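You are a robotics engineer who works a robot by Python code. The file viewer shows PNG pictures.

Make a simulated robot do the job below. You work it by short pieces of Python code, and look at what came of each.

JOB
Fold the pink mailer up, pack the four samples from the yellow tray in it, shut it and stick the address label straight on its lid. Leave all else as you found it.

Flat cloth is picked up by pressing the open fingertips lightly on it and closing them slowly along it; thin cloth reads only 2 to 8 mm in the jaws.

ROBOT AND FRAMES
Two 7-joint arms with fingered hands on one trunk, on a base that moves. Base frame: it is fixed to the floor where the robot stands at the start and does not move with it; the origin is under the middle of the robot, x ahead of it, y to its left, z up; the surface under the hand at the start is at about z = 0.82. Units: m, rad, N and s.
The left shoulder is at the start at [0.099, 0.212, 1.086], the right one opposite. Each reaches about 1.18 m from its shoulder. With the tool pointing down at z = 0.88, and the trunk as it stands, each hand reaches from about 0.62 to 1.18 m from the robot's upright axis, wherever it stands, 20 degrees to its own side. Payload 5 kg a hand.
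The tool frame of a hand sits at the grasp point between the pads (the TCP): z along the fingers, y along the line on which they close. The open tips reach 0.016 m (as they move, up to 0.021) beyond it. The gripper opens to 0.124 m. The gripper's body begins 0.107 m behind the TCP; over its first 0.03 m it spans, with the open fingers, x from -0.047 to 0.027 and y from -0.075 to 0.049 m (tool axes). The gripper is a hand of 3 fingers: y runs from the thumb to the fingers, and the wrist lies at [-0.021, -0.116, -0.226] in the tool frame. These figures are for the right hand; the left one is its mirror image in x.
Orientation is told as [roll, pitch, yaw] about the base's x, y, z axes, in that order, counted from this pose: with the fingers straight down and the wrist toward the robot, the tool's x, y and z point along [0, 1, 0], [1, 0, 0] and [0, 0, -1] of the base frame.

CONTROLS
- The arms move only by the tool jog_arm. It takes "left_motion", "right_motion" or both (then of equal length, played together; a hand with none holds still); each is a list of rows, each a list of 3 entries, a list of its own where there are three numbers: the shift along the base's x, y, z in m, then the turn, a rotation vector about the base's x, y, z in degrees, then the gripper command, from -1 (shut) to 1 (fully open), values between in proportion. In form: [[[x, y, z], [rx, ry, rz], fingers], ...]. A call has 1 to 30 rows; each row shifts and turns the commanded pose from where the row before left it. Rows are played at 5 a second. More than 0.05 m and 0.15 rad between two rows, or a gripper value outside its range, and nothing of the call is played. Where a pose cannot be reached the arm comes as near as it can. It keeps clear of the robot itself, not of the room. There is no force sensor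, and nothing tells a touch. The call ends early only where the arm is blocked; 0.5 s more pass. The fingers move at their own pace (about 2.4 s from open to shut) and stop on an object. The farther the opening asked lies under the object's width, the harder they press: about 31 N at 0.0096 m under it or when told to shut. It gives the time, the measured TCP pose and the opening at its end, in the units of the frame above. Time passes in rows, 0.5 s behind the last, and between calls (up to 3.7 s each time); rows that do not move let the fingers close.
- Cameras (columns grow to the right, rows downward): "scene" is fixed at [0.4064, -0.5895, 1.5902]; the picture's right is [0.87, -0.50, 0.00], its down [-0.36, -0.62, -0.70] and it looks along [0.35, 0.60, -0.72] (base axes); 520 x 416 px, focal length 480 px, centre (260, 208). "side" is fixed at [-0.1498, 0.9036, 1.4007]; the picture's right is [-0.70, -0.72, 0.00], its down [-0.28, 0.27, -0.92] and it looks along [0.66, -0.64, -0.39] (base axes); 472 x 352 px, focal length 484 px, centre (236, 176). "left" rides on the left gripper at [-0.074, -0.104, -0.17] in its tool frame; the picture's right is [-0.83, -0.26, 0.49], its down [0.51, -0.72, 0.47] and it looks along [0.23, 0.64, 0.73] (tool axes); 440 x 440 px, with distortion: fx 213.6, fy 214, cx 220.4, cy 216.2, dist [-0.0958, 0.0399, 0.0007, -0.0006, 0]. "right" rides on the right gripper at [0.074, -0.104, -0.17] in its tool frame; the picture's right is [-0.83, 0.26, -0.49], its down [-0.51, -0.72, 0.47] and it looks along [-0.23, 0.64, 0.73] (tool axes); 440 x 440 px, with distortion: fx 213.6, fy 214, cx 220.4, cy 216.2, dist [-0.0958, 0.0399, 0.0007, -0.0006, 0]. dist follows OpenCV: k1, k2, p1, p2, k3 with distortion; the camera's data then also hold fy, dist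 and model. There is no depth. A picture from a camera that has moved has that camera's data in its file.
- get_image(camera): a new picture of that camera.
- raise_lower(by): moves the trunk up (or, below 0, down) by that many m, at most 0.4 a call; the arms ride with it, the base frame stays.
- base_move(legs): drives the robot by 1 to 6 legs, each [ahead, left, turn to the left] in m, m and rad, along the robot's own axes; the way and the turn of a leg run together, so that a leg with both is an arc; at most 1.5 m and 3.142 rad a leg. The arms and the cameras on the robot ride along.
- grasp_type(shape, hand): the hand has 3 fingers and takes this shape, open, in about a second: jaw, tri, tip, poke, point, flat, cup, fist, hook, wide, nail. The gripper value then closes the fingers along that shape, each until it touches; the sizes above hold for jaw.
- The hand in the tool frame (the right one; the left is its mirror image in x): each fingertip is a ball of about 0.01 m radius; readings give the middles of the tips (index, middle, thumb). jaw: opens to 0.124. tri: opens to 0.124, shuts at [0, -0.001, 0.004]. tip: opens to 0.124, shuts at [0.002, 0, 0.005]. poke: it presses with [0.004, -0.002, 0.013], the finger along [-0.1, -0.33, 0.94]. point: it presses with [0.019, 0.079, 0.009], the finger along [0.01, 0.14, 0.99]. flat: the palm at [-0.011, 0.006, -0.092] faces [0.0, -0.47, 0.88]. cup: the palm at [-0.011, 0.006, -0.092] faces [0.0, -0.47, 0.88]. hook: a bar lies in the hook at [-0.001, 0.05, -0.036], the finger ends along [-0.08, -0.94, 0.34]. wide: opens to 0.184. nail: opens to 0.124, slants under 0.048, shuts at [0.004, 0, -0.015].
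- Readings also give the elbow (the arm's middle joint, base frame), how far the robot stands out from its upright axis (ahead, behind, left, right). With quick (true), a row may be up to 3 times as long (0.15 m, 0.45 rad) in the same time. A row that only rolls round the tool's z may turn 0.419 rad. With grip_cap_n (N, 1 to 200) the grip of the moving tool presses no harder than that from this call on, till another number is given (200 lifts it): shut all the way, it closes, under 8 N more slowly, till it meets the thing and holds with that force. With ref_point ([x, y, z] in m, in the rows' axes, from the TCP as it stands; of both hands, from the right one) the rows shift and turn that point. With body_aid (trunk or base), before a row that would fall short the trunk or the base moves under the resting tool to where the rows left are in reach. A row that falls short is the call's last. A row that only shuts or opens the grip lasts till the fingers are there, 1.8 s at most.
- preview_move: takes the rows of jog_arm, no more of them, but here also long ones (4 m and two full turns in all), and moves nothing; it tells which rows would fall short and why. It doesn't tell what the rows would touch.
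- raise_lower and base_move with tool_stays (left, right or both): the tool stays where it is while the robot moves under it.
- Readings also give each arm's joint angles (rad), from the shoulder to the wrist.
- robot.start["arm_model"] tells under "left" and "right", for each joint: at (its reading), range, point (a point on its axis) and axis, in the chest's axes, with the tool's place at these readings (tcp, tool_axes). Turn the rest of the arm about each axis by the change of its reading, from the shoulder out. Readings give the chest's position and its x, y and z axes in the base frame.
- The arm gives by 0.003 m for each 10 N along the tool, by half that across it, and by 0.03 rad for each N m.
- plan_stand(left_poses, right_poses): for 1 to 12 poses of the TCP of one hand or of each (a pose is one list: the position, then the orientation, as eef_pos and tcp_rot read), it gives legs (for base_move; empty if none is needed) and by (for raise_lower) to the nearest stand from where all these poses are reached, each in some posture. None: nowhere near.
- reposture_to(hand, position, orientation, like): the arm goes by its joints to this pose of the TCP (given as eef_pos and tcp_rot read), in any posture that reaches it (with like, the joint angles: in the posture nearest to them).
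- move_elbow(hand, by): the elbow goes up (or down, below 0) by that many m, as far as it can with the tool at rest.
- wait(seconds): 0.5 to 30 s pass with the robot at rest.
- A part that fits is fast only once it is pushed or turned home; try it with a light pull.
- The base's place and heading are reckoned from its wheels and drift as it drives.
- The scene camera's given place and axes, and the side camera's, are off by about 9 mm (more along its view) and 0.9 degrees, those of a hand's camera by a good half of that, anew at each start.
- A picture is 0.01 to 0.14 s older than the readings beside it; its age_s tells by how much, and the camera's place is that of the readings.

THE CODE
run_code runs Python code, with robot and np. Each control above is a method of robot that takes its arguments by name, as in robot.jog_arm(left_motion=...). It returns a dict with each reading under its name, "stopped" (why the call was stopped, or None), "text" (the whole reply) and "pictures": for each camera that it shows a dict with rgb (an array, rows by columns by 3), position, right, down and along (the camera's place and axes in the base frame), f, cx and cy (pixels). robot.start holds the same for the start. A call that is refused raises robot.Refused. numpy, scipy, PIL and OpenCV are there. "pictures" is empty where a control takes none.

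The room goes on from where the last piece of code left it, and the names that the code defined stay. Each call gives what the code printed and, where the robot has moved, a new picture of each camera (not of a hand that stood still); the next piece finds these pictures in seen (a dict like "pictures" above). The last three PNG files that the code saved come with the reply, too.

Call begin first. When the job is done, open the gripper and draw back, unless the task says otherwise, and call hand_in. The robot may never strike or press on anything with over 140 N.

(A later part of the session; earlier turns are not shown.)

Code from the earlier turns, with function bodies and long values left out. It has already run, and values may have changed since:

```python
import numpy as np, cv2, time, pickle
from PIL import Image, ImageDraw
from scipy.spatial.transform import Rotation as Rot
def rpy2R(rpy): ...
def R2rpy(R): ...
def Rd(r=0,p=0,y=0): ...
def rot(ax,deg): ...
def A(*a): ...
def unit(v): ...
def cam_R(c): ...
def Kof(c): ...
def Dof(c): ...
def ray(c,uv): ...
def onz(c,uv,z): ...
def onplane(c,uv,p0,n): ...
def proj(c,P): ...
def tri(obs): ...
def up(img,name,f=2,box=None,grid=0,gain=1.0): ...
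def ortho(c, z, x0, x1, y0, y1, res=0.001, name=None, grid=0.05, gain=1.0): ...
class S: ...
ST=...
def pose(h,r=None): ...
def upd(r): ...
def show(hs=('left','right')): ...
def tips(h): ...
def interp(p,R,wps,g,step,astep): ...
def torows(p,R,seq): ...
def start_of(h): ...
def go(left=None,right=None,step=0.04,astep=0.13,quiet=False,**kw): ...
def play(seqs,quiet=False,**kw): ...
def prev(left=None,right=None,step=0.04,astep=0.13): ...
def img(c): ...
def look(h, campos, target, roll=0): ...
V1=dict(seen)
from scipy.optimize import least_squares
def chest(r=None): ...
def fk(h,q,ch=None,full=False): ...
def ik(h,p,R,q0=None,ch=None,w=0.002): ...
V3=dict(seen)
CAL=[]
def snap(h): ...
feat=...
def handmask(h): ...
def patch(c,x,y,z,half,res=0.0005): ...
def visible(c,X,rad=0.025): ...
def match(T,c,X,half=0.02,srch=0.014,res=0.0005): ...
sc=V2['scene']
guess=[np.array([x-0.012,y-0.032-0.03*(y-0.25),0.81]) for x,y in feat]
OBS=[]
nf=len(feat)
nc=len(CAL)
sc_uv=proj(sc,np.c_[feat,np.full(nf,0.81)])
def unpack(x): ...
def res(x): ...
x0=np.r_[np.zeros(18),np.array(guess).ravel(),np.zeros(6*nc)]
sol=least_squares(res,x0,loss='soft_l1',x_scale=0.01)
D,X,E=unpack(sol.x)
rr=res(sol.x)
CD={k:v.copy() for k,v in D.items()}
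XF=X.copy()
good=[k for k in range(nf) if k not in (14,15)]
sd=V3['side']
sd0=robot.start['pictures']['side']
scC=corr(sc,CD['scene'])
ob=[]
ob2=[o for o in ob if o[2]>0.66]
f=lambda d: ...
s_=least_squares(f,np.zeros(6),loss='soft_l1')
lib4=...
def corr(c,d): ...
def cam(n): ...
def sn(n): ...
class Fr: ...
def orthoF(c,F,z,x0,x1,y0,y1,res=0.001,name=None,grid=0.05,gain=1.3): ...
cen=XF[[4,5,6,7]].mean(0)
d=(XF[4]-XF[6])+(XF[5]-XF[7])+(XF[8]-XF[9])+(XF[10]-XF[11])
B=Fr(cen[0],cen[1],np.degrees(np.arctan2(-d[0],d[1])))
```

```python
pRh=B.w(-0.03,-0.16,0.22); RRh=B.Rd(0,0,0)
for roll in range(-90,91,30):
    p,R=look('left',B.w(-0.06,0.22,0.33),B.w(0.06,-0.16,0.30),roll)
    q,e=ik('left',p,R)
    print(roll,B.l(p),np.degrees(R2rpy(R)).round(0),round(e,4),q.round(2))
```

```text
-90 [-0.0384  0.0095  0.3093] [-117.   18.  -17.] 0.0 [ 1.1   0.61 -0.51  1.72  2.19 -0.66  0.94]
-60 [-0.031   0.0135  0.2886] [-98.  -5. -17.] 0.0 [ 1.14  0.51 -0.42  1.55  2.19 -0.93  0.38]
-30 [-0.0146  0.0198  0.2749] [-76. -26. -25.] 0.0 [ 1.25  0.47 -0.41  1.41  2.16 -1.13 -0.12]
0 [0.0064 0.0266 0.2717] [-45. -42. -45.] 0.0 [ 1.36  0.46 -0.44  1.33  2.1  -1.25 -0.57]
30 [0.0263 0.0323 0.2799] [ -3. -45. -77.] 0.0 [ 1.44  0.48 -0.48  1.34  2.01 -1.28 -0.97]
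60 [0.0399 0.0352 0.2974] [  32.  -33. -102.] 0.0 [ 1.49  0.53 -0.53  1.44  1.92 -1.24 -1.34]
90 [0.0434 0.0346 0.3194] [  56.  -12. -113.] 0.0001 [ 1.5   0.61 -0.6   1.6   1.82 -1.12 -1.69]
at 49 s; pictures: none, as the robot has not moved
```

```python
p,R=look('left',B.w(-0.12,0.24,0.36),B.w(0.06,-0.16,0.28),0)
go(left=[(p+A(0,0.15,0.03),None),(p,R)],right=[(B.w(-0.02,-0.16,0.22),B.Rd())])
ims=[]
for sh,g in (('jaw',1),('jaw',-1),('nail',-0.3),('nail',-1),('poke',None),('point',None),('flat',None),('hook',None),('tip',-1)):
    if sh!=ST.r['right_shape']: r=upd(robot.grasp_type(shape=sh,hand='right')); ST.g['right']=1
    if g is not None: go(right=[(None,None,g)],quiet=True)
    c=cam('left'); print(sh,g,ST.r['right_width'],ST.r['right_fingertips'])
    u,v=proj(c,pose('right')[0]+A(0,0,0.06))[0].astype(int)
    im=up(c,None,2.4,(u-80,v-90,u+80,v+70),gain=1.5); d=ImageDraw.Draw(im); d.text((5,5),sh+str(g))
    for t in tips('right'):
        a=(proj(c,t)[0]-(u-80,v-90)+.5)*2.4; d.ellipse([a[0]-2,a[1]-2,a[0]+2,a[1]+2],fill=(255,255,0))
    ims.append(np.array(im))
Image.fromarray(np.vstack([np.hstack(ims[i:i+3]) for i in (0,3,6)])).save('a.png')
```

```text
left err [ 0.0001 -0.0002 -0.0008] ang [-0.2 -0.5 -0.1]
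right err [-0.0021 -0.0003 -0.0007] ang [-0.  -0.  -0.3]
left [0.6166 0.2847 1.1007] [-42.1 -36.9 -40.3] w 0.1236 jaw q [ 1.42  0.77 -0.72  1.56  2.27 -0.96 -0.51] elb [0.18 0.67 1.03]
right [0.6542 0.0654 1.0403] [0.  0.  6.3] w 0.124 jaw q [ 1.9   0.76 -1.27  1.89 -2.2   1.48 -2.07] elb [ 0.36 -0.36  1.18]
t 52.9 stopped None chest [-0.0788, 0.1101, 1.2341] base [-0.1341, 0.0984, 0.112]
jaw 1 0.124 [[0.0091, 0.0709, 0.0042], [-0.0164, 0.0723, 0.005], [-0.0001, -0.0724, 0.0022]]
jaw -1 0.0 [[0.0082, 0.0046, 0.0049], [-0.0161, 0.0042, 0.0054], [0.0001, -0.0097, 0.003]]
nail -0.3 0.0401 [[0.0027, 0.0297, -0.0134], [-0.0135, -0.0044, -0.0584], [0.0029, -0.0295, -0.0165]]
nail -1 0.0001 [[0.006, 0.0072, -0.0135], [-0.0132, -0.0042, -0.0563], [0.0015, -0.0107, -0.0163]]
poke None 0.0001 [[0.0031, 0.0096, 0.0063], [-0.013, -0.0029, -0.0517], [0.0138, -0.0022, -0.0455]]
point None 0.0001 [[0.0202, 0.0821, -0.0024], [-0.0137, -0.0094, -0.0633], [0.0236, 0.0391, -0.0331]]
flat None 0.0001 [[0.0159, 0.1141, -0.0242], [-0.016, 0.1261, -0.0196], [0.0537, 0.0693, -0.0593]]
hook None 0.0397 [[0.012, 0.0419, -0.0195], [-0.0145, 0.0513, -0.0105], [0.0602, 0.0606, -0.0521]]
tip -1 0.0001 [[0.0033, 0.0068, 0.0062], [-0.013, -0.0053, -0.0574], [-0.0002, -0.01, 0.0038]]
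at 74 s; pictures: scene, right, left, side, a.png
```

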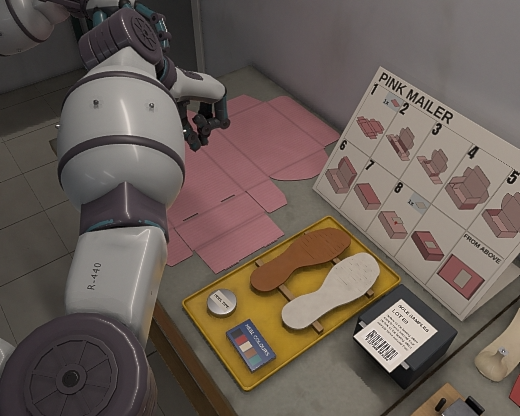

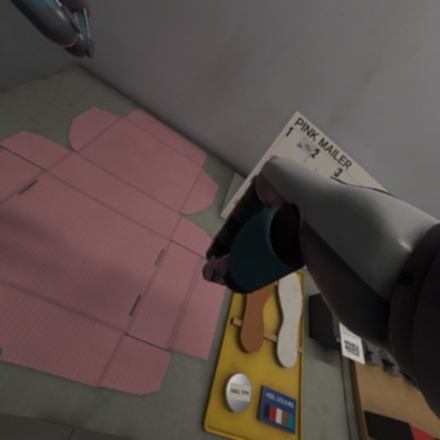

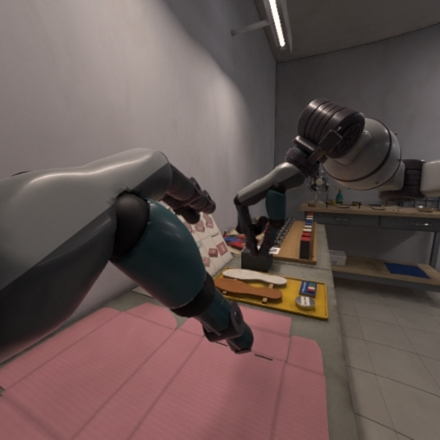

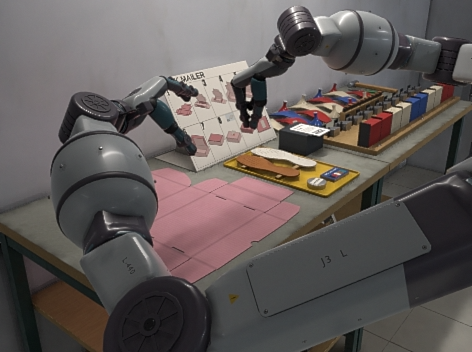

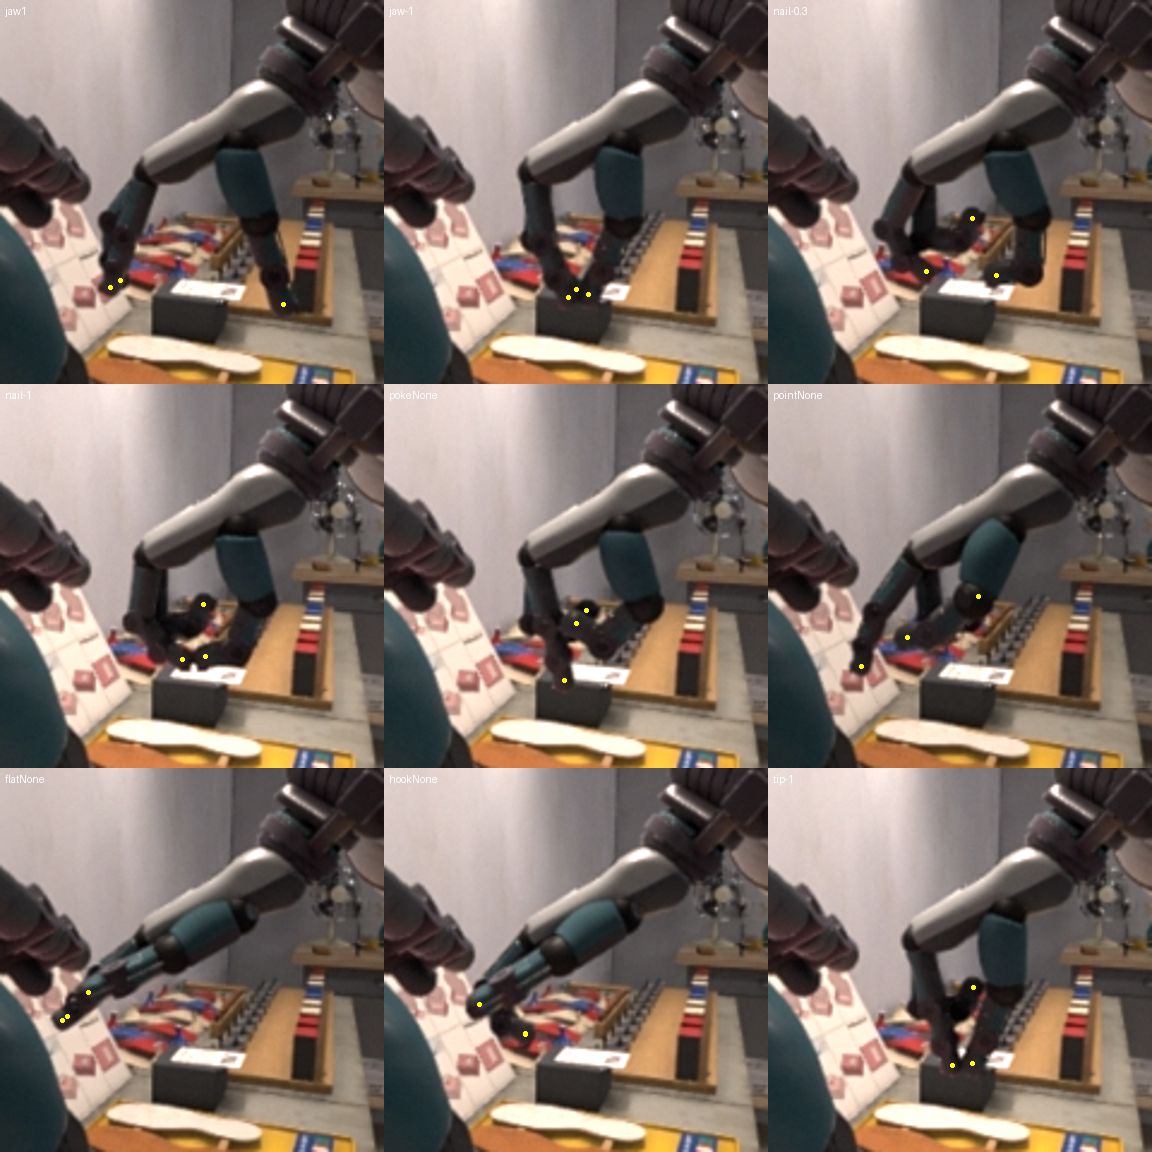

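```python
T=Fr(B.o[0],B.o[1],B.yaw)
upd(robot.grasp_type(shape='jaw',hand='right')); ST.g['right']=1
go(right=[(T.w(-0.10,-0.30,0.22),T.Rd(0,0,10))],left=[(T.w(0,0.06,0.2),T.Rd(0,0,0))])
go(left=[(T.w(0,0.0,0.035),T.Rd(0,1,0))])
print(T.l(tips('left')))
for i in range(8):
    r=upd(robot.jog_arm(left_motion=[[[0,0,-0.003],[0,0,0],1]]))
    print(i,T.l(pose('left')[0]),np.degrees(r['left_tcp_rot']).round(2),T.l(tips('left'))[:,2],r['left_width'],r['stopped'])
    if i>=6: break
```

```text
left err [-0.0003  0.0006  0.001 ] ang [-0.   0.4  0.1]
right err [ 0.0003  0.0002 -0.0003] ang [ 0.3  0.1 -0.1]
left [0.6507 0.2871 1.022 ] [0.  0.4 6.6] w 0.1236 jaw q [ 1.93  0.7  -1.36  1.82  0.94 -1.43  1.11] elb [0.27 0.64 1.18]
right [ 0.5931 -0.0823  1.0407] [ 0.3  0.  16.5] w 0.1231 jaw q [ 1.85  1.14 -1.22  2.08 -2.01  1.27 -2.37] elb [ 0.23 -0.49  1.19]
t 78.5 stopped None chest [-0.0803, 0.1099, 1.2338] base [-0.1341, 0.0984, 0.112]
left err [0.0006 0.0004 0.0008] ang [ 0.1 -0.3  0.1]
left [0.6585 0.2273 0.8568] [0.1 0.7 6.7] w 0.1236 jaw q [ 1.76  0.58 -1.47  1.73  0.72 -1.31  1.24] elb [0.29 0.6  1.11]
t 80.6 stopped None chest [-0.0802, 0.1099, 1.2353] base [-0.1341, 0.0984, 0.112]
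[[ 0.0716 -0.0082  0.0311]
 [ 0.0726  0.0165  0.03  ]
 [-0.0712 -0.0003  0.0351]]
0 [0.0009 0.0002 0.032 ] [0.06 0.74 6.76] [0.0273 0.0261 0.0313] 0.1236 None
1 [0.0014 0.0008 0.0295] [0.06 0.74 6.76] [0.0248 0.0236 0.0288] 0.1236 None
2 [-0.0002  0.0007  0.0262] [0.06 0.74 6.76] [0.0215 0.0203 0.0255] 0.1236 None
3 [0.001  0.0001 0.0247] [0.06 0.74 6.76] [0.02   0.0188 0.024 ] 0.1236 None
4 [0.0011 0.001  0.0206] [0.11 0.69 6.76] [0.0159 0.0148 0.0199] 0.1236 None
5 [0.0013 0.0006 0.0185] [0.11 0.63 6.76] [0.0139 0.0127 0.0177] 0.1235 None
6 [0.0007 0.0006 0.0176] [0.17 0.17 6.7 ] [0.0136 0.0124 0.0162] 0.1237 None
at 84 s; pictures: scene, right, left, side
```

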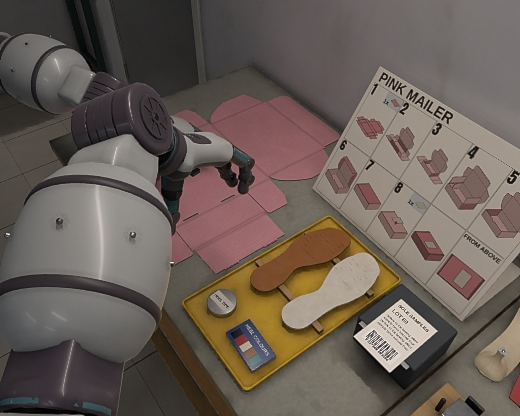

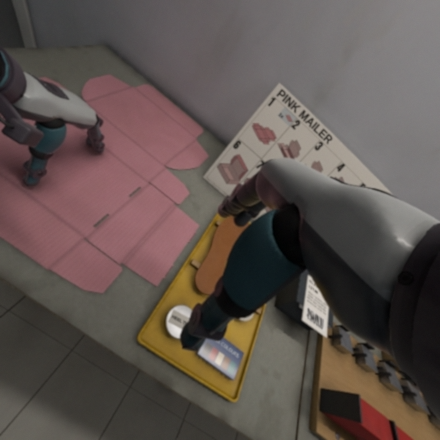

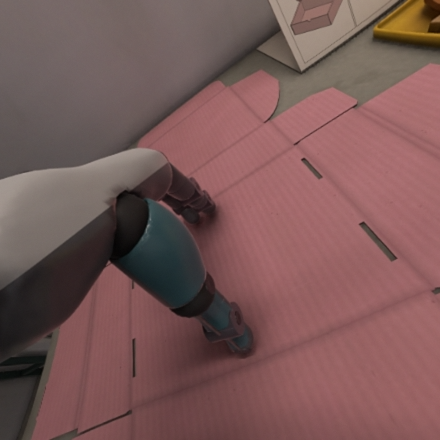

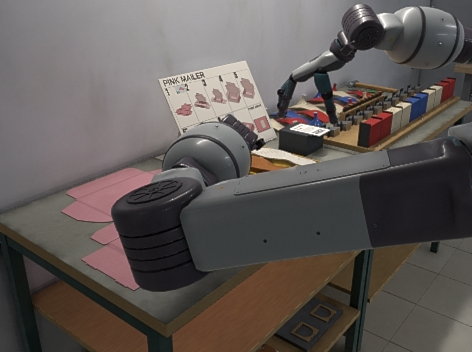

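```python
r=upd(robot.jog_arm(left_motion=[[[0,0,0],[0,0,0],1]]));print(T.l(pose('left')[0]),np.degrees(r['left_tcp_rot']).round(2))
r=upd(robot.jog_arm(left_motion=[[[0,0,0.01],[0,0,0],1],[[0,0,0],[0,0,0],1]]));print(T.l(pose('left')[0]),np.degrees(r['left_tcp_rot']).round(2))
for i in range(3):
    r=upd(robot.jog_arm(left_motion=[[[0,0,0],[0,0,0],1]]));print(T.l(pose('left')[0]),np.degrees(r['left_tcp_rot']).round(2))
```

```text
[0.0008 0.0006 0.0173] [0.11 0.11 6.82]
[0.0014 0.0002 0.0238] [0.17 0.74 6.7 ]
[0.0016 0.0002 0.0239] [0.17 0.74 6.7 ]
[0.0016 0.0002 0.0239] [0.17 0.74 6.7 ]
[0.0016 0.0002 0.0239] [0.17 0.74 6.7 ]
at 86 s; pictures: scene, left, side
```

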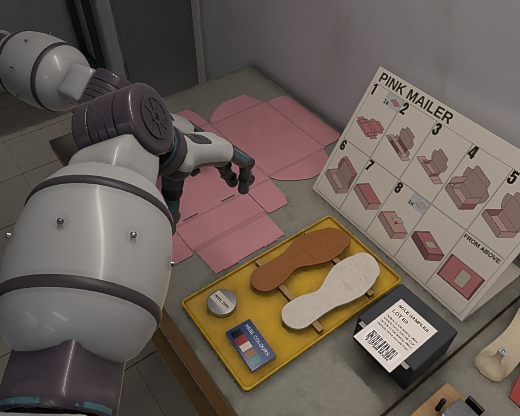

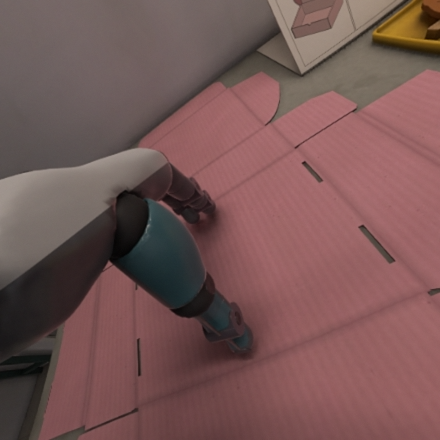

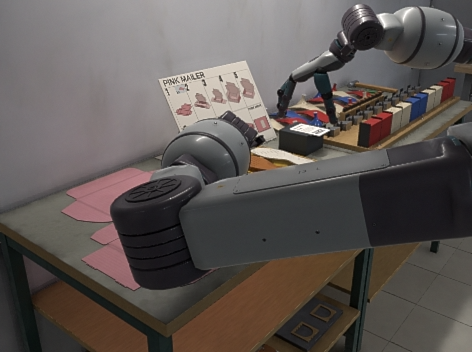

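```python
src=open('lib2.py').read()
src=src.replace("""def start_of(h):
    return pose(h)""","""def sync(*hs):
    for h in (hs or ('left','right')): ST.cmd[h]=pose(h)+(ST.g[h],)
def start_of(h):
    if h not in ST.cmd: sync(h)
    return ST.cmd[h][0],ST.cmd[h][1]
def shape(h,s):
    r=upd(robot.grasp_type(shape=s,hand=h)); ST.g[h]=1.0
    if r['stopped']: print('shape',r['stopped'])
    return r""").replace("ST.bad=True; break","ST.bad=True; sync(*seqs); break")
open('lib2.py','w').write(src); exec(src)
sync()
go(left=[(T.w(0,0,0.022),T.Rd(0,-1,0)),(T.w(0,0,0.0135),None)],step=0.004)
go(left=[(T.w(-0.025,0.035,0.0135),None)],step=0.008)
print(T.l(tips('left')))
```

```text
left err [-0.0009  0.0005  0.0021] ang [-0.  -0.1  0.1]
left [0.657  0.2274 0.8366] [-0.1 -1.1  6.6] w 0.1237 jaw q [ 1.73  0.58 -1.49  1.74  0.65 -1.28  1.27] elb [0.29 0.6  1.09]
t 87.7 stopped None chest [-0.0799, 0.1091, 1.2363] base [-0.1341, 0.0984, 0.112]
left err [-0.     -0.0002  0.002 ] ang [-0.1 -0.2 -0. ]
left [0.629  0.2586 0.8365] [-0.2 -1.2  6.5] w 0.1237 jaw q [ 1.71  0.67 -1.48  1.83  0.64 -1.28  1.28] elb [0.26 0.63 1.09]
t 89.3 stopped None chest [-0.0797, 0.109, 1.236] base [-0.1341, 0.0984, 0.112]
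[[ 0.046   0.026   0.0132]
 [ 0.0472  0.05    0.011 ]
 [-0.0968  0.0344  0.0124]]
at 89 s; pictures: scene, left, side
```

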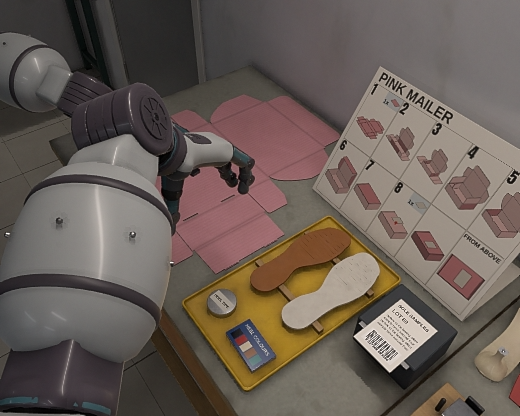

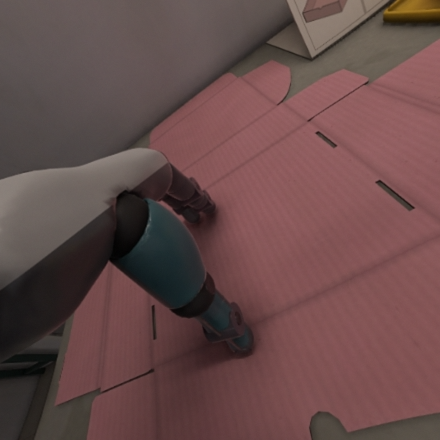

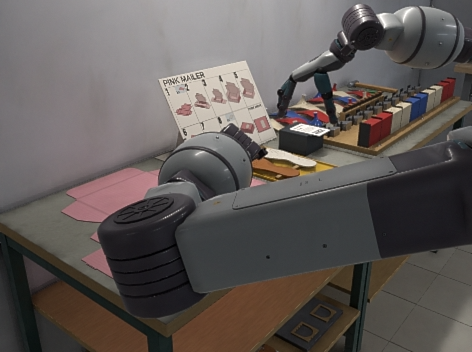

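```python
go(left=[(T.w(-0.025,0.035,0.03),None),(T.w(0,0.06,0.03),None),(T.w(0,0.06,0.0135),None)],step=0.01)
shape('right','nail')
go(right=[(T.w(-0.12,-0.26,0.06),T.Rd(0,0,0),-0.25)])
go(right=[(None,None,-0.25)])
print(ST.r['right_fingertips'])
c=cam('right'); up(c,'a.png',6,(170,170,330,330),gain=1.8)
c=cam('scene'); u,v=proj(c,pose('right')[0])[0].astype(int); up(c,'b.png',8,(u-50,v-50,u+50,v+40),gain=1.5)
```

```text
left err [-0.0004 -0.0002  0.0022] ang [ 0.  -0.3  0.2]
left [0.6506 0.2863 0.8367] [ 0.  -1.3  6.8] w 0.1233 jaw q [ 1.72  0.69 -1.47  1.78  0.66 -1.23  1.22] elb [0.25 0.64 1.1 ]
t 91.4 stopped None chest [-0.0804, 0.1094, 1.2362] base [-0.1341, 0.0984, 0.112]
right err [ 0.0008 -0.0009  0.0005] ang [ 0.4 -0.1  0.3]
right [ 0.5692 -0.046   0.8815] [ 0.3 -0.1  6.9] w 0.0503 nail q [ 1.64  1.06 -1.35  2.13 -2.4   1.24 -2.  ] elb [ 0.25 -0.47  1.13]
t 93.8 stopped None chest [-0.08, 0.1095, 1.2366] base [-0.1341, 0.0984, 0.112]
right err [ 0.0007 -0.0011  0.0007] ang [ 0.2 -0.1  0.4]
right [ 0.5691 -0.0462  0.8817] [ 0.2 -0.2  7. ] w 0.0468 nail q [ 1.64  1.06 -1.35  2.13 -2.4   1.24 -2.  ] elb [ 0.25 -0.47  1.13]
t 94.5 stopped None chest [-0.0801, 0.1095, 1.2365] base [-0.1341, 0.0984, 0.112]
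[[0.0033, 0.0325, -0.0146], [-0.0132, -0.004, -0.0571], [0.0033, -0.0348, -0.0152]]
at 94 s; pictures: scene, right, left, side, a.png, b.png
```

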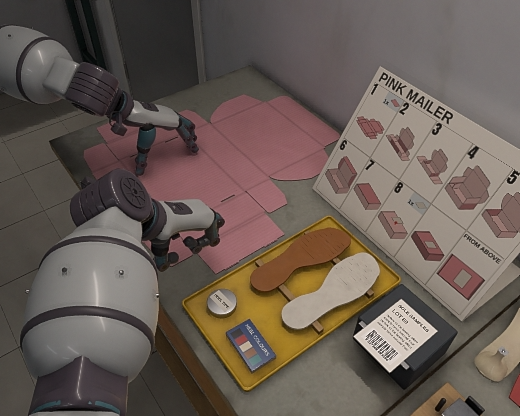

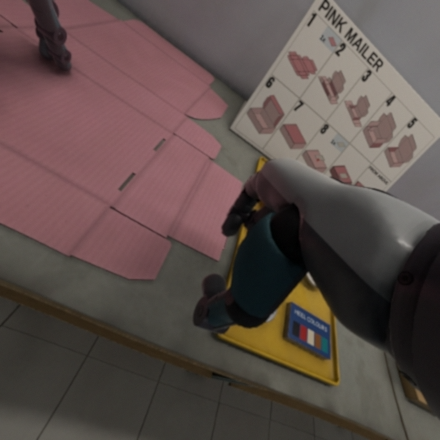

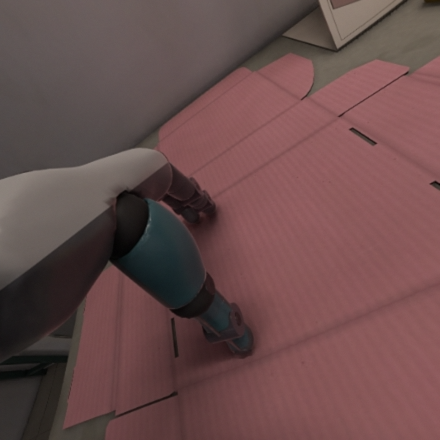

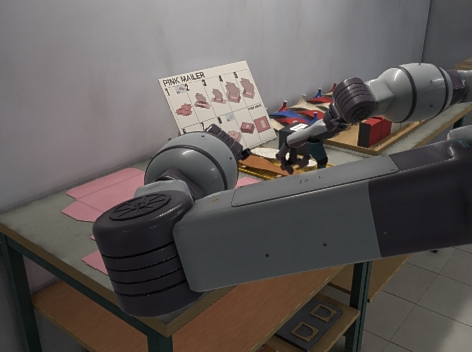

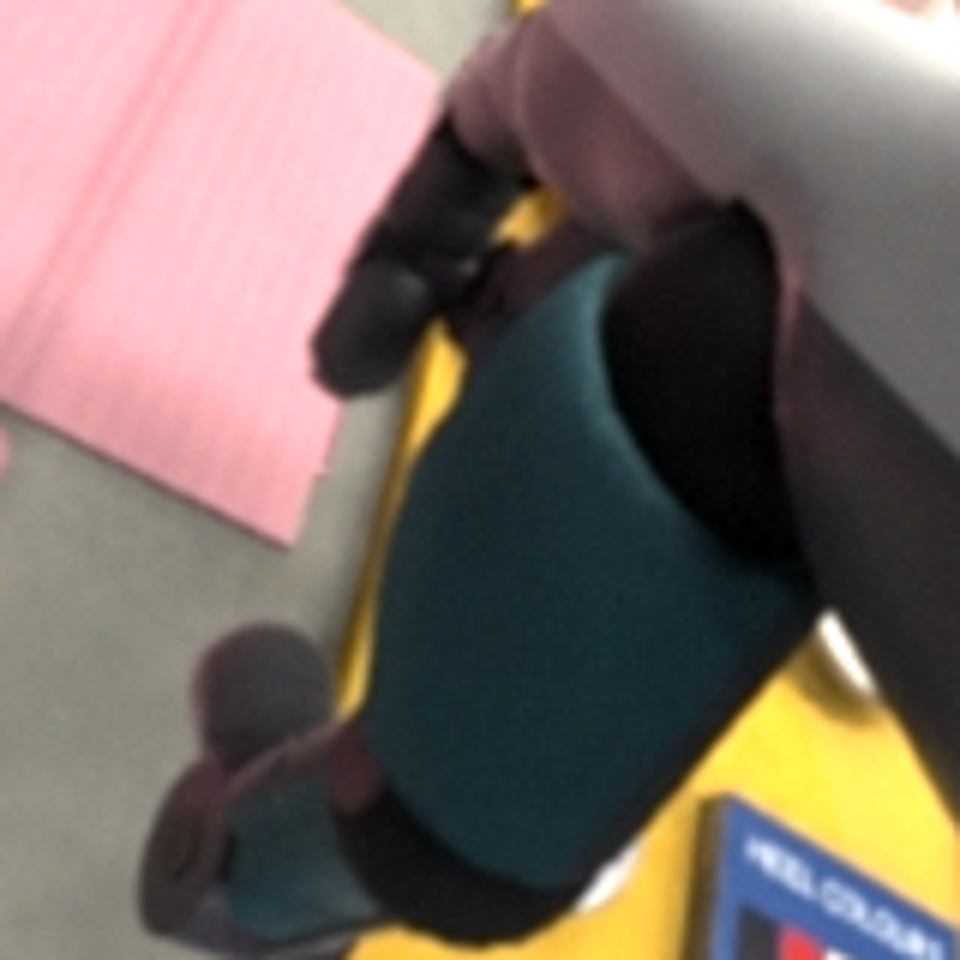

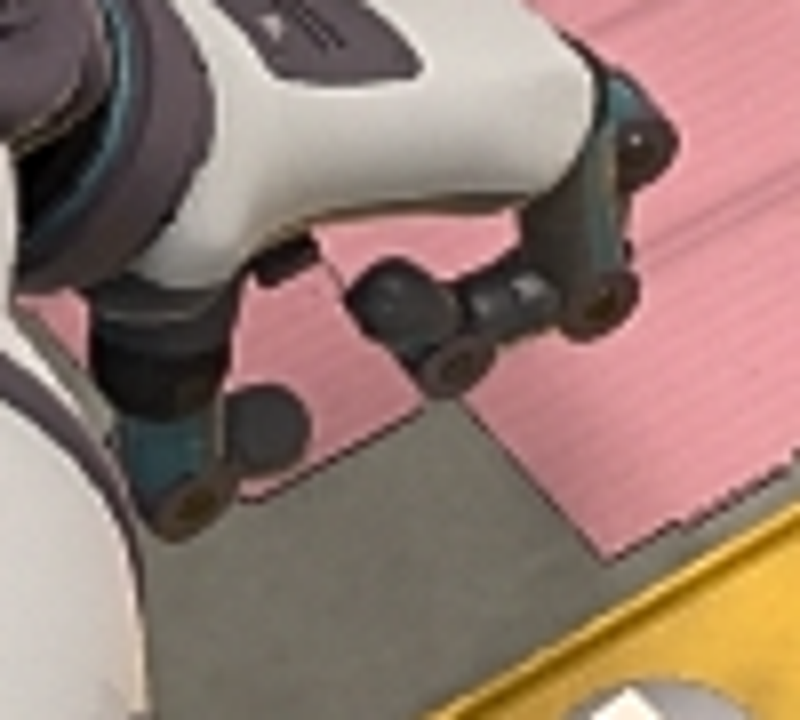

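```python
def probe(h,xy,R,z0,z1,dz=0.001,thr=0.0017,F=None):
    F=F or T
    go(**{h:[(F.w(xy[0],xy[1],z0),R)]},quiet=True,step=0.01)
    z=z0; log=[]
    while z>z1:
        z-=dz; go(**{h:[(F.w(xy[0],xy[1],z),R)]},quiet=True)
        zm=F.l(pose(h)[0])[2]; log.append((z,zm,*F.l(tips(h))[:,2]))
        if len(log)>2 and (zm-z)-np.median([l[1]-l[0] for l in log[:3]])>thr: break
    print((np.array(log)*1000).round(1))
    return log
for pitch in (-6,6):
    print(pitch); probe('right',(-0.147,-0.262),T.Rd(0,pitch,0),0.008,-0.010,0.0015)
    go(right=[(T.w(-0.147,-0.262,0.015),None)],quiet=True)
```

```text
-6
[[ 6.5  6.7 24.4 63.1 20.4]
 [ 5.   5.  22.7 61.4 18.7]
 [ 3.5  3.2 20.9 59.6 16.9]
 [ 2.   1.5 19.2 57.9 15.2]
 [ 0.5 -0.8 16.9 55.6 12.9]
 [-1.  -1.5 16.2 54.9 12.2]
 [-2.5 -2.9 14.8 53.5 10.8]
 [-4.  -3.2 14.5 53.2 10.5]
 [-5.5 -3.2 14.4 53.3  9.1]]
6
[[ 6.5  5.8 17.  63.1 26.4]
 [ 5.   5.1 16.2 62.4 25.7]
 [ 3.5  3.2 14.3 60.5 23.8]
 [ 2.   3.  14.2 60.3 23.6]
 [ 0.5  0.6 11.8 57.9 21.2]
 [-1.  -0.4 10.8 56.9 20.2]
 [-2.5 -1.1 10.1 56.2 19.5]
 [-4.  -0.9 10.2 56.3 19.7]]
at 116 s; pictures: scene, right, left, side
```

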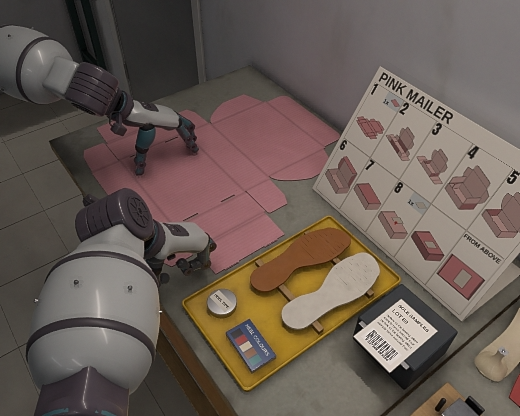

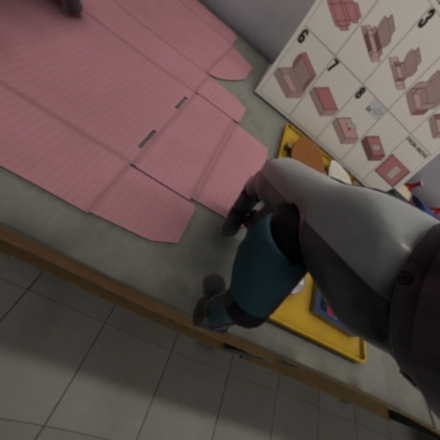

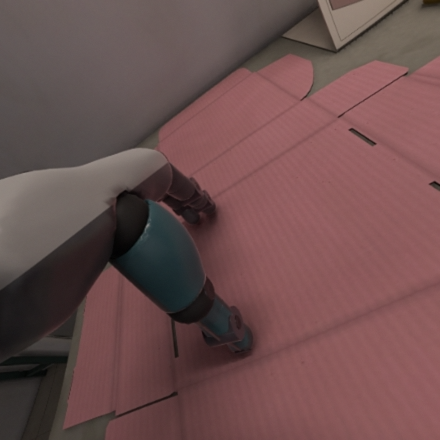

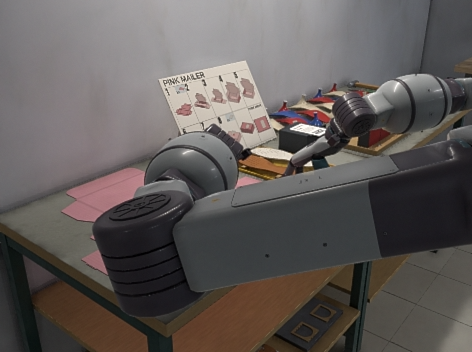

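```python
go(right=[(T.w(-0.152,-0.10,0.015),T.Rd(0,-5,0)),(T.w(-0.152,-0.10,-0.0035),None)],step=0.015)
ims=[]
for u in (-0.144,-0.138,-0.132,-0.126):
    go(right=[(T.w(u,-0.10,-0.0035),None)],step=0.002,quiet=True); print(T.l(pose('right')[0]),T.l(tips('right'))[[0,2]].ravel())
    ims.append(np.array(up(cam('right'),None,3,(120,200,280,360),gain=1.6)))
Image.fromarray(np.vstack([np.hstack(ims[:2]),np.hstack(ims[2:])])).save('a.png')
```

```text
right err [-0.0005  0.0006 -0.0008] ang [-0.1  0.2  0.3]
right [0.5178 0.1108 0.8167] [-0.1 -4.8  6.8] w 0.0465 nail q [ 1.54  0.75 -1.44  2.15 -2.74  1.44 -1.73] elb [ 0.32 -0.36  1.05]
t 120.7 stopped None chest [-0.0796, 0.1099, 1.235] base [-0.1341, 0.0984, 0.112]
[-0.1439 -0.0994 -0.0029] [-0.112  -0.0959  0.0151 -0.1792 -0.0967  0.0114]
[-0.1366 -0.0995 -0.0022] [-0.1047 -0.096   0.0158 -0.172  -0.0968  0.0121]
[-0.1321 -0.0983 -0.0024] [-0.1002 -0.0948  0.0156 -0.1681 -0.0968  0.011 ]
[-0.1261 -0.0988 -0.0032] [-0.0942 -0.0953  0.0148 -0.1607 -0.0959  0.0105]
at 126 s; pictures: scene, right, side, a.png
```

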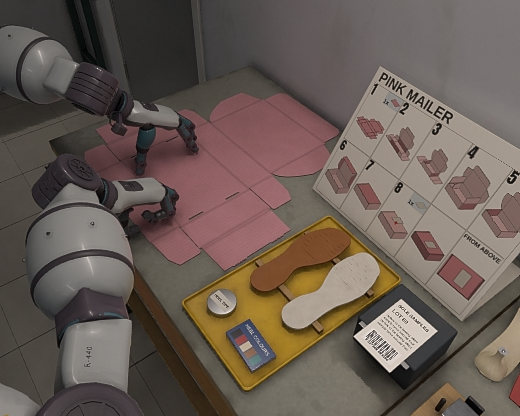

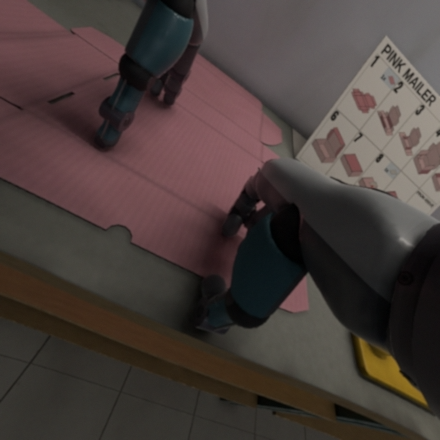

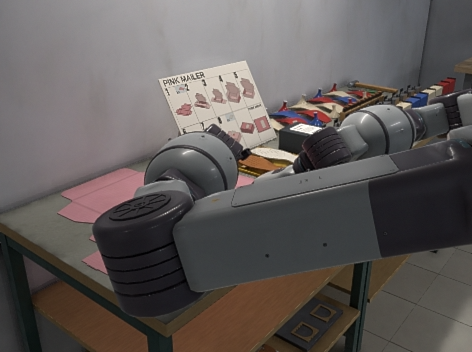

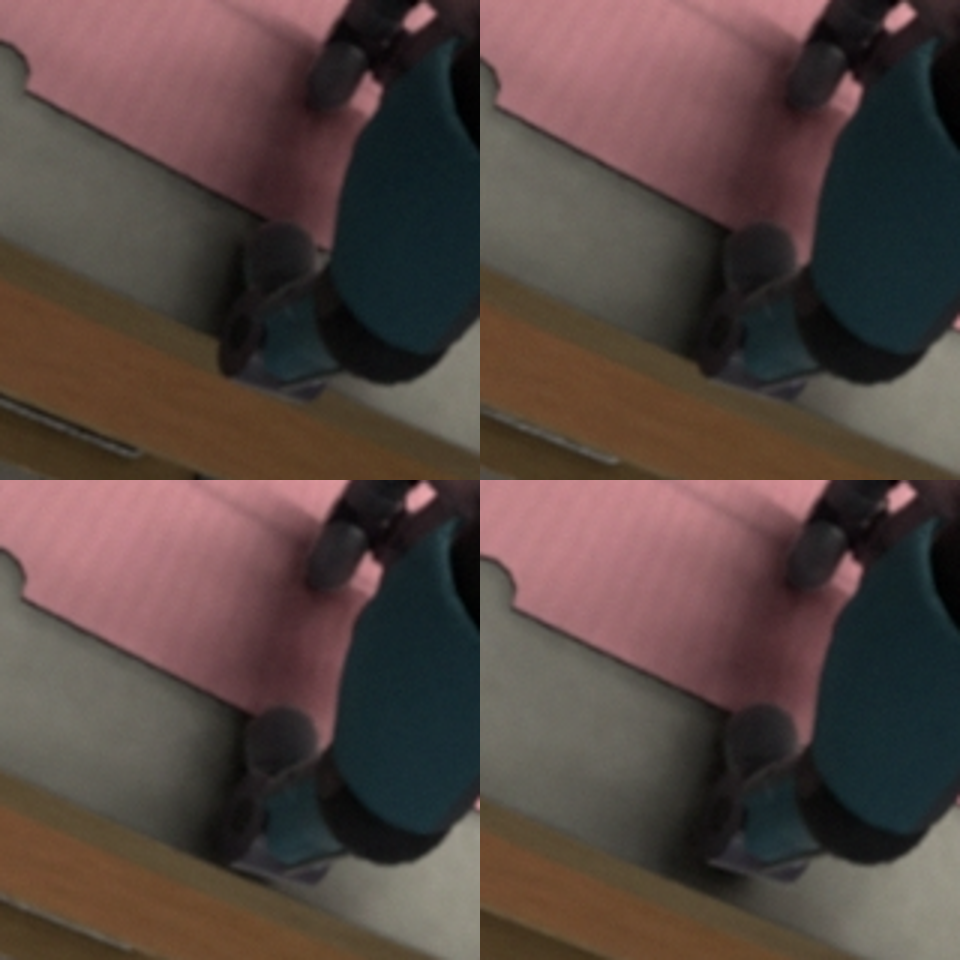

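```python
lib5=r'''
# wire model of the mailer, in its own frame (u ahead, v left, z up from the table), metres
ZM=0.0015
def flatpolys():
    Pn={}
    Pn['base']=(None,None,[(-91.5,-134.5),(91.5,-134.5),(91.5,134.5),(-91.5,134.5)])
    Pn['front']=('base',((-91.5,0),(0,1)),[(-91.5,-132),(-164.5,-132),(-164.5,-10),(-155,0),(-164.5,10),(-164.5,132),(-91.5,132)])
    Pn['back']=('base',((91.5,0),(0,-1)),[(91.5,-132),(165,-132),(165,132),(91.5,132)])
    Pn['lid']=('back',((165,0),(0,-1)),[(165,-124.5),(344,-124.5),(344,124.5),(165,124.5)])
    Pn['tuck']=('lid',((344,0),(0,-1)),[(344,-121),(398,-121),(408,-116),(411,-106),(411,106),(408,116),(398,121),(344,121)])
    for n,s in (('L',1),('R',-1)):
        Pn['ef'+n]=('front',((0,132*s),(s,0)),[(-94.5,132*s),(-94.5,221*s),(-146,221*s),(-158,197*s),(-163,132*s)])
        Pn['eb'+n]=('back',((0,132*s),(s,0)),[(94.5,132*s),(94.5,221*s),(146,221*s),(158,197*s),(163,132*s)])
        Pn['side'+n]=('base',((0,134.5*s),(s,0)),[(-91.5,134.5*s),(91.5,134.5*s),(91.5,209*s),(-91.5,209*s)])
        Pn['strip'+n]=('side'+n,((0,209*s),(s,0)),[(-89,209*s),(89,209*s),(89,216*s),(-89,216*s)])
        Pn['in'+n]=('strip'+n,((0,216*s),(s,0)),[(-89,216*s),(89,216*s),(86,287.5*s),(64,287.5*s),(63,291*s),(34,291*s),(33,287.5*s),(-33,287.5*s),(-34,291*s),(-63,291*s),(-64,287.5*s),(-86,287.5*s)])
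        Pn['wing'+n]=('lid',((0,124.5*s),(s,0)),[(167,124.5*s),(170,138*s),(180,152*s),(215,176*s),(246,189*s),(315,189*s),(336,124.5*s)])
    return Pn
PN=flatpolys()
def ptf(name,a):
    par,h,_=PN[name]
    if par is None: return np.eye(3),np.zeros(3)
    R,t=ptf(par,a); o=A(h[0][0]/1e3,h[0][1]/1e3,ZM); Ri=rot([h[1][0],h[1][1],0],a.get(name,0.0)) 
    return R@Ri, R@(o-Ri@o)+t
def pp(name,uv,a,off=0.0):
    # point of a panel by its flat coordinates in mm; off: metres along the panel's inner normal
    R,t=ptf(name,a); uv=np.array(uv,float); q=np.concatenate([uv/1e3,np.full(uv.shape[:-1]+(1,),ZM+off)],-1)
    return q@R.T+t
def pnormal(name,a): return ptf(name,a)[0][:,2]
def overlay(c,F,a,name=None,f=3,box=None,gain=1.4,hands=True,only=None,grid=0):
    if box is None:
        al=np.vstack([proj(c,F.w(pp(n,PN[n][2],a))) for n in (only or PN)]); al=al[~np.isnan(al).any(1)]
        H,W=c['rgb'].shape[:2]
        box=(max(0,int(al[:,0].min())-15),max(0,int(al[:,1].min())-15),min(W,int(al[:,0].max())+15),min(H,int(al[:,1].max())+15))
    im=up(c,None,f,box,gain=gain,grid=grid); d=ImageDraw.Draw(im)
    tr=lambda P:(proj(c,P)-box[:2]+.5)*f
    for n in (only or PN):
        pl=F.w(pp(n,PN[n][2],a)); pl=np.vstack([pl,pl[:1]])
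        for i in range(len(pl)-1):
            k=max(2,int(np.linalg.norm(pl[i+1]-pl[i])/0.006))
            for u,v in tr(np.linspace(pl[i],pl[i+1],k)):
                if not np.isnan(u): d.rectangle([u-.6,v-.6,u+.6,v+.6],fill=(0,255,0))
    for su in (1,-1):
        for sv in (1,-1):
            for u,v in tr(F.w(pp('base',[(30*su,129.5*sv),(67*su,129.5*sv)],a))):
                if not np.isnan(u): d.ellipse([u-1.5,v-1.5,u+1.5,v+1.5],fill=(0,255,255))
    if hands:
        for h in ('left','right'):
            for u,v in tr(tips(h)):
                if not np.isnan(u): d.ellipse([u-2,v-2,u+2,v+2],fill=(255,255,0))
    if name: im.save(name)
    return im
def fitpts(obs,F,a,free=(),move=True,tilt=False):
    # obs: (camera, panel, (u,v) mm, pixel)
    def mk(x):
        F2=Fr(F.o[0]+x[0],F.o[1]+x[1],F.yaw+x[2]*100,F.o[2]) if move else F
        a2=dict(a); a2.update({n:a.get(n,0)+x[3+i]*100 for i,n in enumerate(free)}); return F2,a2
    def f(x):
        F2,a2=mk(x); return np.concatenate([proj(c,F2.w(pp(n,uv,a2)))[0]-px for c,n,uv,px in obs]+[x*1e-2])
    s=least_squares(f,np.zeros(3+len(free))); F2,a2=mk(s.x)
    print(F2,'in T',(T.l(F2.o)*1000).round(1)[:2],round(F2.yaw-T.yaw,2),{n:round(a2[n],1) for n in free},'res',s.fun[:2*len(obs)].round(1)); return F2,a2
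def pinkness(rgb):
    x=rgb.astype(np.float32)+8; return np.log(x[...,0])-np.log(x[...,1])
def fitflat(cs,F,names,a=None,search=0.02):
    # aligns the flat panels 'names' with the first picture of the blank
    a=a or {}; res=0.001; x0,x1,y0,y1=-0.18,0.43,-0.31,0.31
    def hp(im):
        g=np.log(im[...,0].astype(np.float32)+10); return cv2.GaussianBlur(g,(0,0),1.0)-cv2.GaussianBlur(g,(0,0),6)
    Tm=hp(orthoF(scC,T,0.003,x0,x1,y0,y1,res))
    pts=[(48,130),(-49,130),(48,-129),(-49,-129)]
    if 'front' in names: pts+=[(-157,0),(-150,213),(-150,-213),(-93,219),(-93,-219),(-93,134),(-93,-134)]
    if 'back' in names: pts+=[(167,130),(167,-130),(93,219),(93,-219),(343,123),(343,-123),(313,189),(150,215),(150,-215),(93,134),(93,-134)]
    if 'sideL' in names: pts+=[(86,287),(-86,287)]
    if 'sideR' in names: pts+=[(86,-287),(-86,-287)]
    for it,srch in enumerate((search,0.006)):
        m1=[];m2=[]; s=int(srch/res); hw=16
        for c in cs:
            I=hp(orthoF(c,F,0.003,x0-0.05,x1+0.05,y0-0.05,y1+0.05,res))
            for u,v in pts:
                i=int(round((x1-u/1e3)/res)); j=int(round((y1-v/1e3)/res))
                m=cv2.matchTemplate(I[i+50-hw-s:i+50+hw+s+1,j+50-hw-s:j+50+hw+s+1],Tm[i-hw:i+hw+1,j-hw:j+hw+1],cv2.TM_CCOEFF_NORMED); _,mx,_,(jj,ii)=cv2.minMaxLoc(m)
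                if mx>0.65 and 0<ii<2*s and 0<jj<2*s: m1.append((u/1e3,v/1e3)); m2.append((u/1e3-(ii-s)*res,v/1e3-(jj-s)*res))
        m1=np.array(m1);m2=np.array(m2)
        f=lambda x:((m1@rot([0,0,1],x[2]*100)[:2,:2].T+x[:2])-m2).ravel()*1e3
        so=least_squares(f,np.zeros(3),loss='soft_l1'); so=least_squares(f,so.x,loss='cauchy'); o=F.w(so.x[0],so.x[1],0); F=Fr(o[0],o[1],F.yaw+so.x[2]*100,F.o[2])
    print(F,'in T',(T.l(F.o)*1000).round(1)[:2],round(F.yaw-T.yaw,2),'n',len(m1),'med',np.median(abs(so.fun)).round(2)); return F
def inT(u,v,yaw=0):
    o=T.w(u,v,0); return Fr(o[0],o[1],T.yaw+yaw)
'''
open('lib5.py','w').write(lib5); exec(lib5)
go(right=[(T.w(-0.14,-0.10,0.0),None),(T.w(-0.14,-0.12,0.06),None),(T.w(0.05,-0.25,0.12),T.Rd(0,0,0))],left=[(T.w(0,0.06,0.05),None),(T.w(0.05,0.2,0.15),None)],step=0.03)
cs=[cam('scene'),cam('left'),cam('right')]
ALL=('front','back','sideL','sideR')
B=fitflat(cs,B,ALL)
overlay(cs[1],B,{},'a.png',2.5)
```

```text
left err [-0.0023 -0.0009  0.0013] ang [-0.1  0.1  0.1]
right err [-0.0002 -0.0007  0.0004] ang [-0.   0.2  0.4]
left [0.6824 0.4304 0.9723] [-0.1 -0.9  6.7] w 0.1178 jaw q [ 1.88  0.87 -1.39  1.71  0.96 -1.19  0.92] elb [0.21 0.7  1.17]
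right [ 0.7359 -0.0164  0.9414] [0.  0.2 6.9] w 0.0474 nail q [ 1.78  0.82 -1.3   1.68 -2.24  1.22 -2.26] elb [ 0.34 -0.38  1.14]
t 129.2 stopped None chest [-0.0794, 0.1099, 1.2352] base [-0.1341, 0.0984, 0.112]
Fr(0.6650,0.2267,8.78,0.8210) in T [ 7. -1.] 2.23 n 33 med 0.78
at 131 s; pictures: scene, right, left, side, a.png
```

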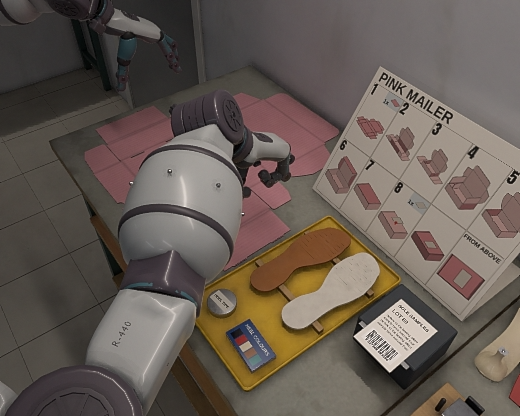

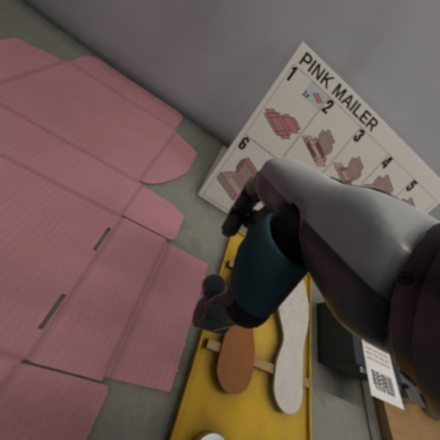

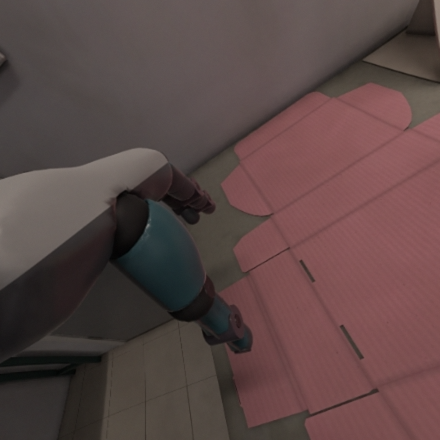

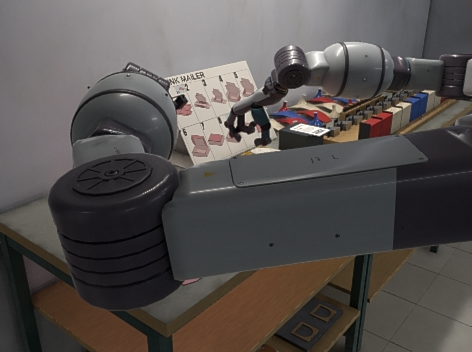

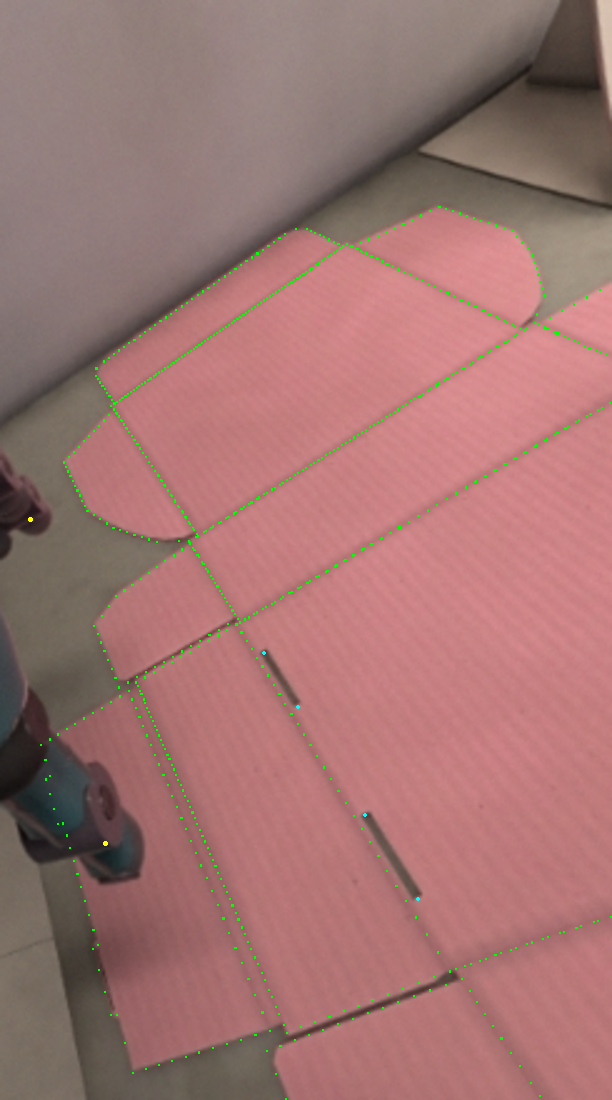

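```python
go(left=[(T.w(-0.15,0.28,0.10),T.Rd(0,0,-10))],right=[(T.w(-0.15,-0.28,0.10),T.Rd(0,0,10))])
cs=[cam('scene'),cam('left'),cam('right')]
overlay(cs[1],B,{},'a.png',3);overlay(cs[2],B,{},'b.png',3)
```

```text
left err [-0.0019 -0.0012  0.0018] ang [-0.   0.2  0.1]
right err [0.0007 0.0003 0.0003] ang [-0.4  0.2  0.2]
left [0.475  0.4868 0.9228] [-0.1  0.2 -3.4] w 0.1178 jaw q [ 1.76  1.31 -1.41  2.17  0.97 -1.03  0.84] elb [0.02 0.79 1.18]
right [ 0.5415 -0.0681  0.9213] [-0.3  0.3 16.8] w 0.0477 nail q [ 1.65  1.17 -1.28  2.2  -2.26  1.17 -2.22] elb [ 0.21 -0.5   1.15]
t 135.6 stopped None chest [-0.0791, 0.1099, 1.2352] base [-0.1341, 0.0984, 0.112]
at 138 s; pictures: scene, right, left, side, a.png, b.png
```

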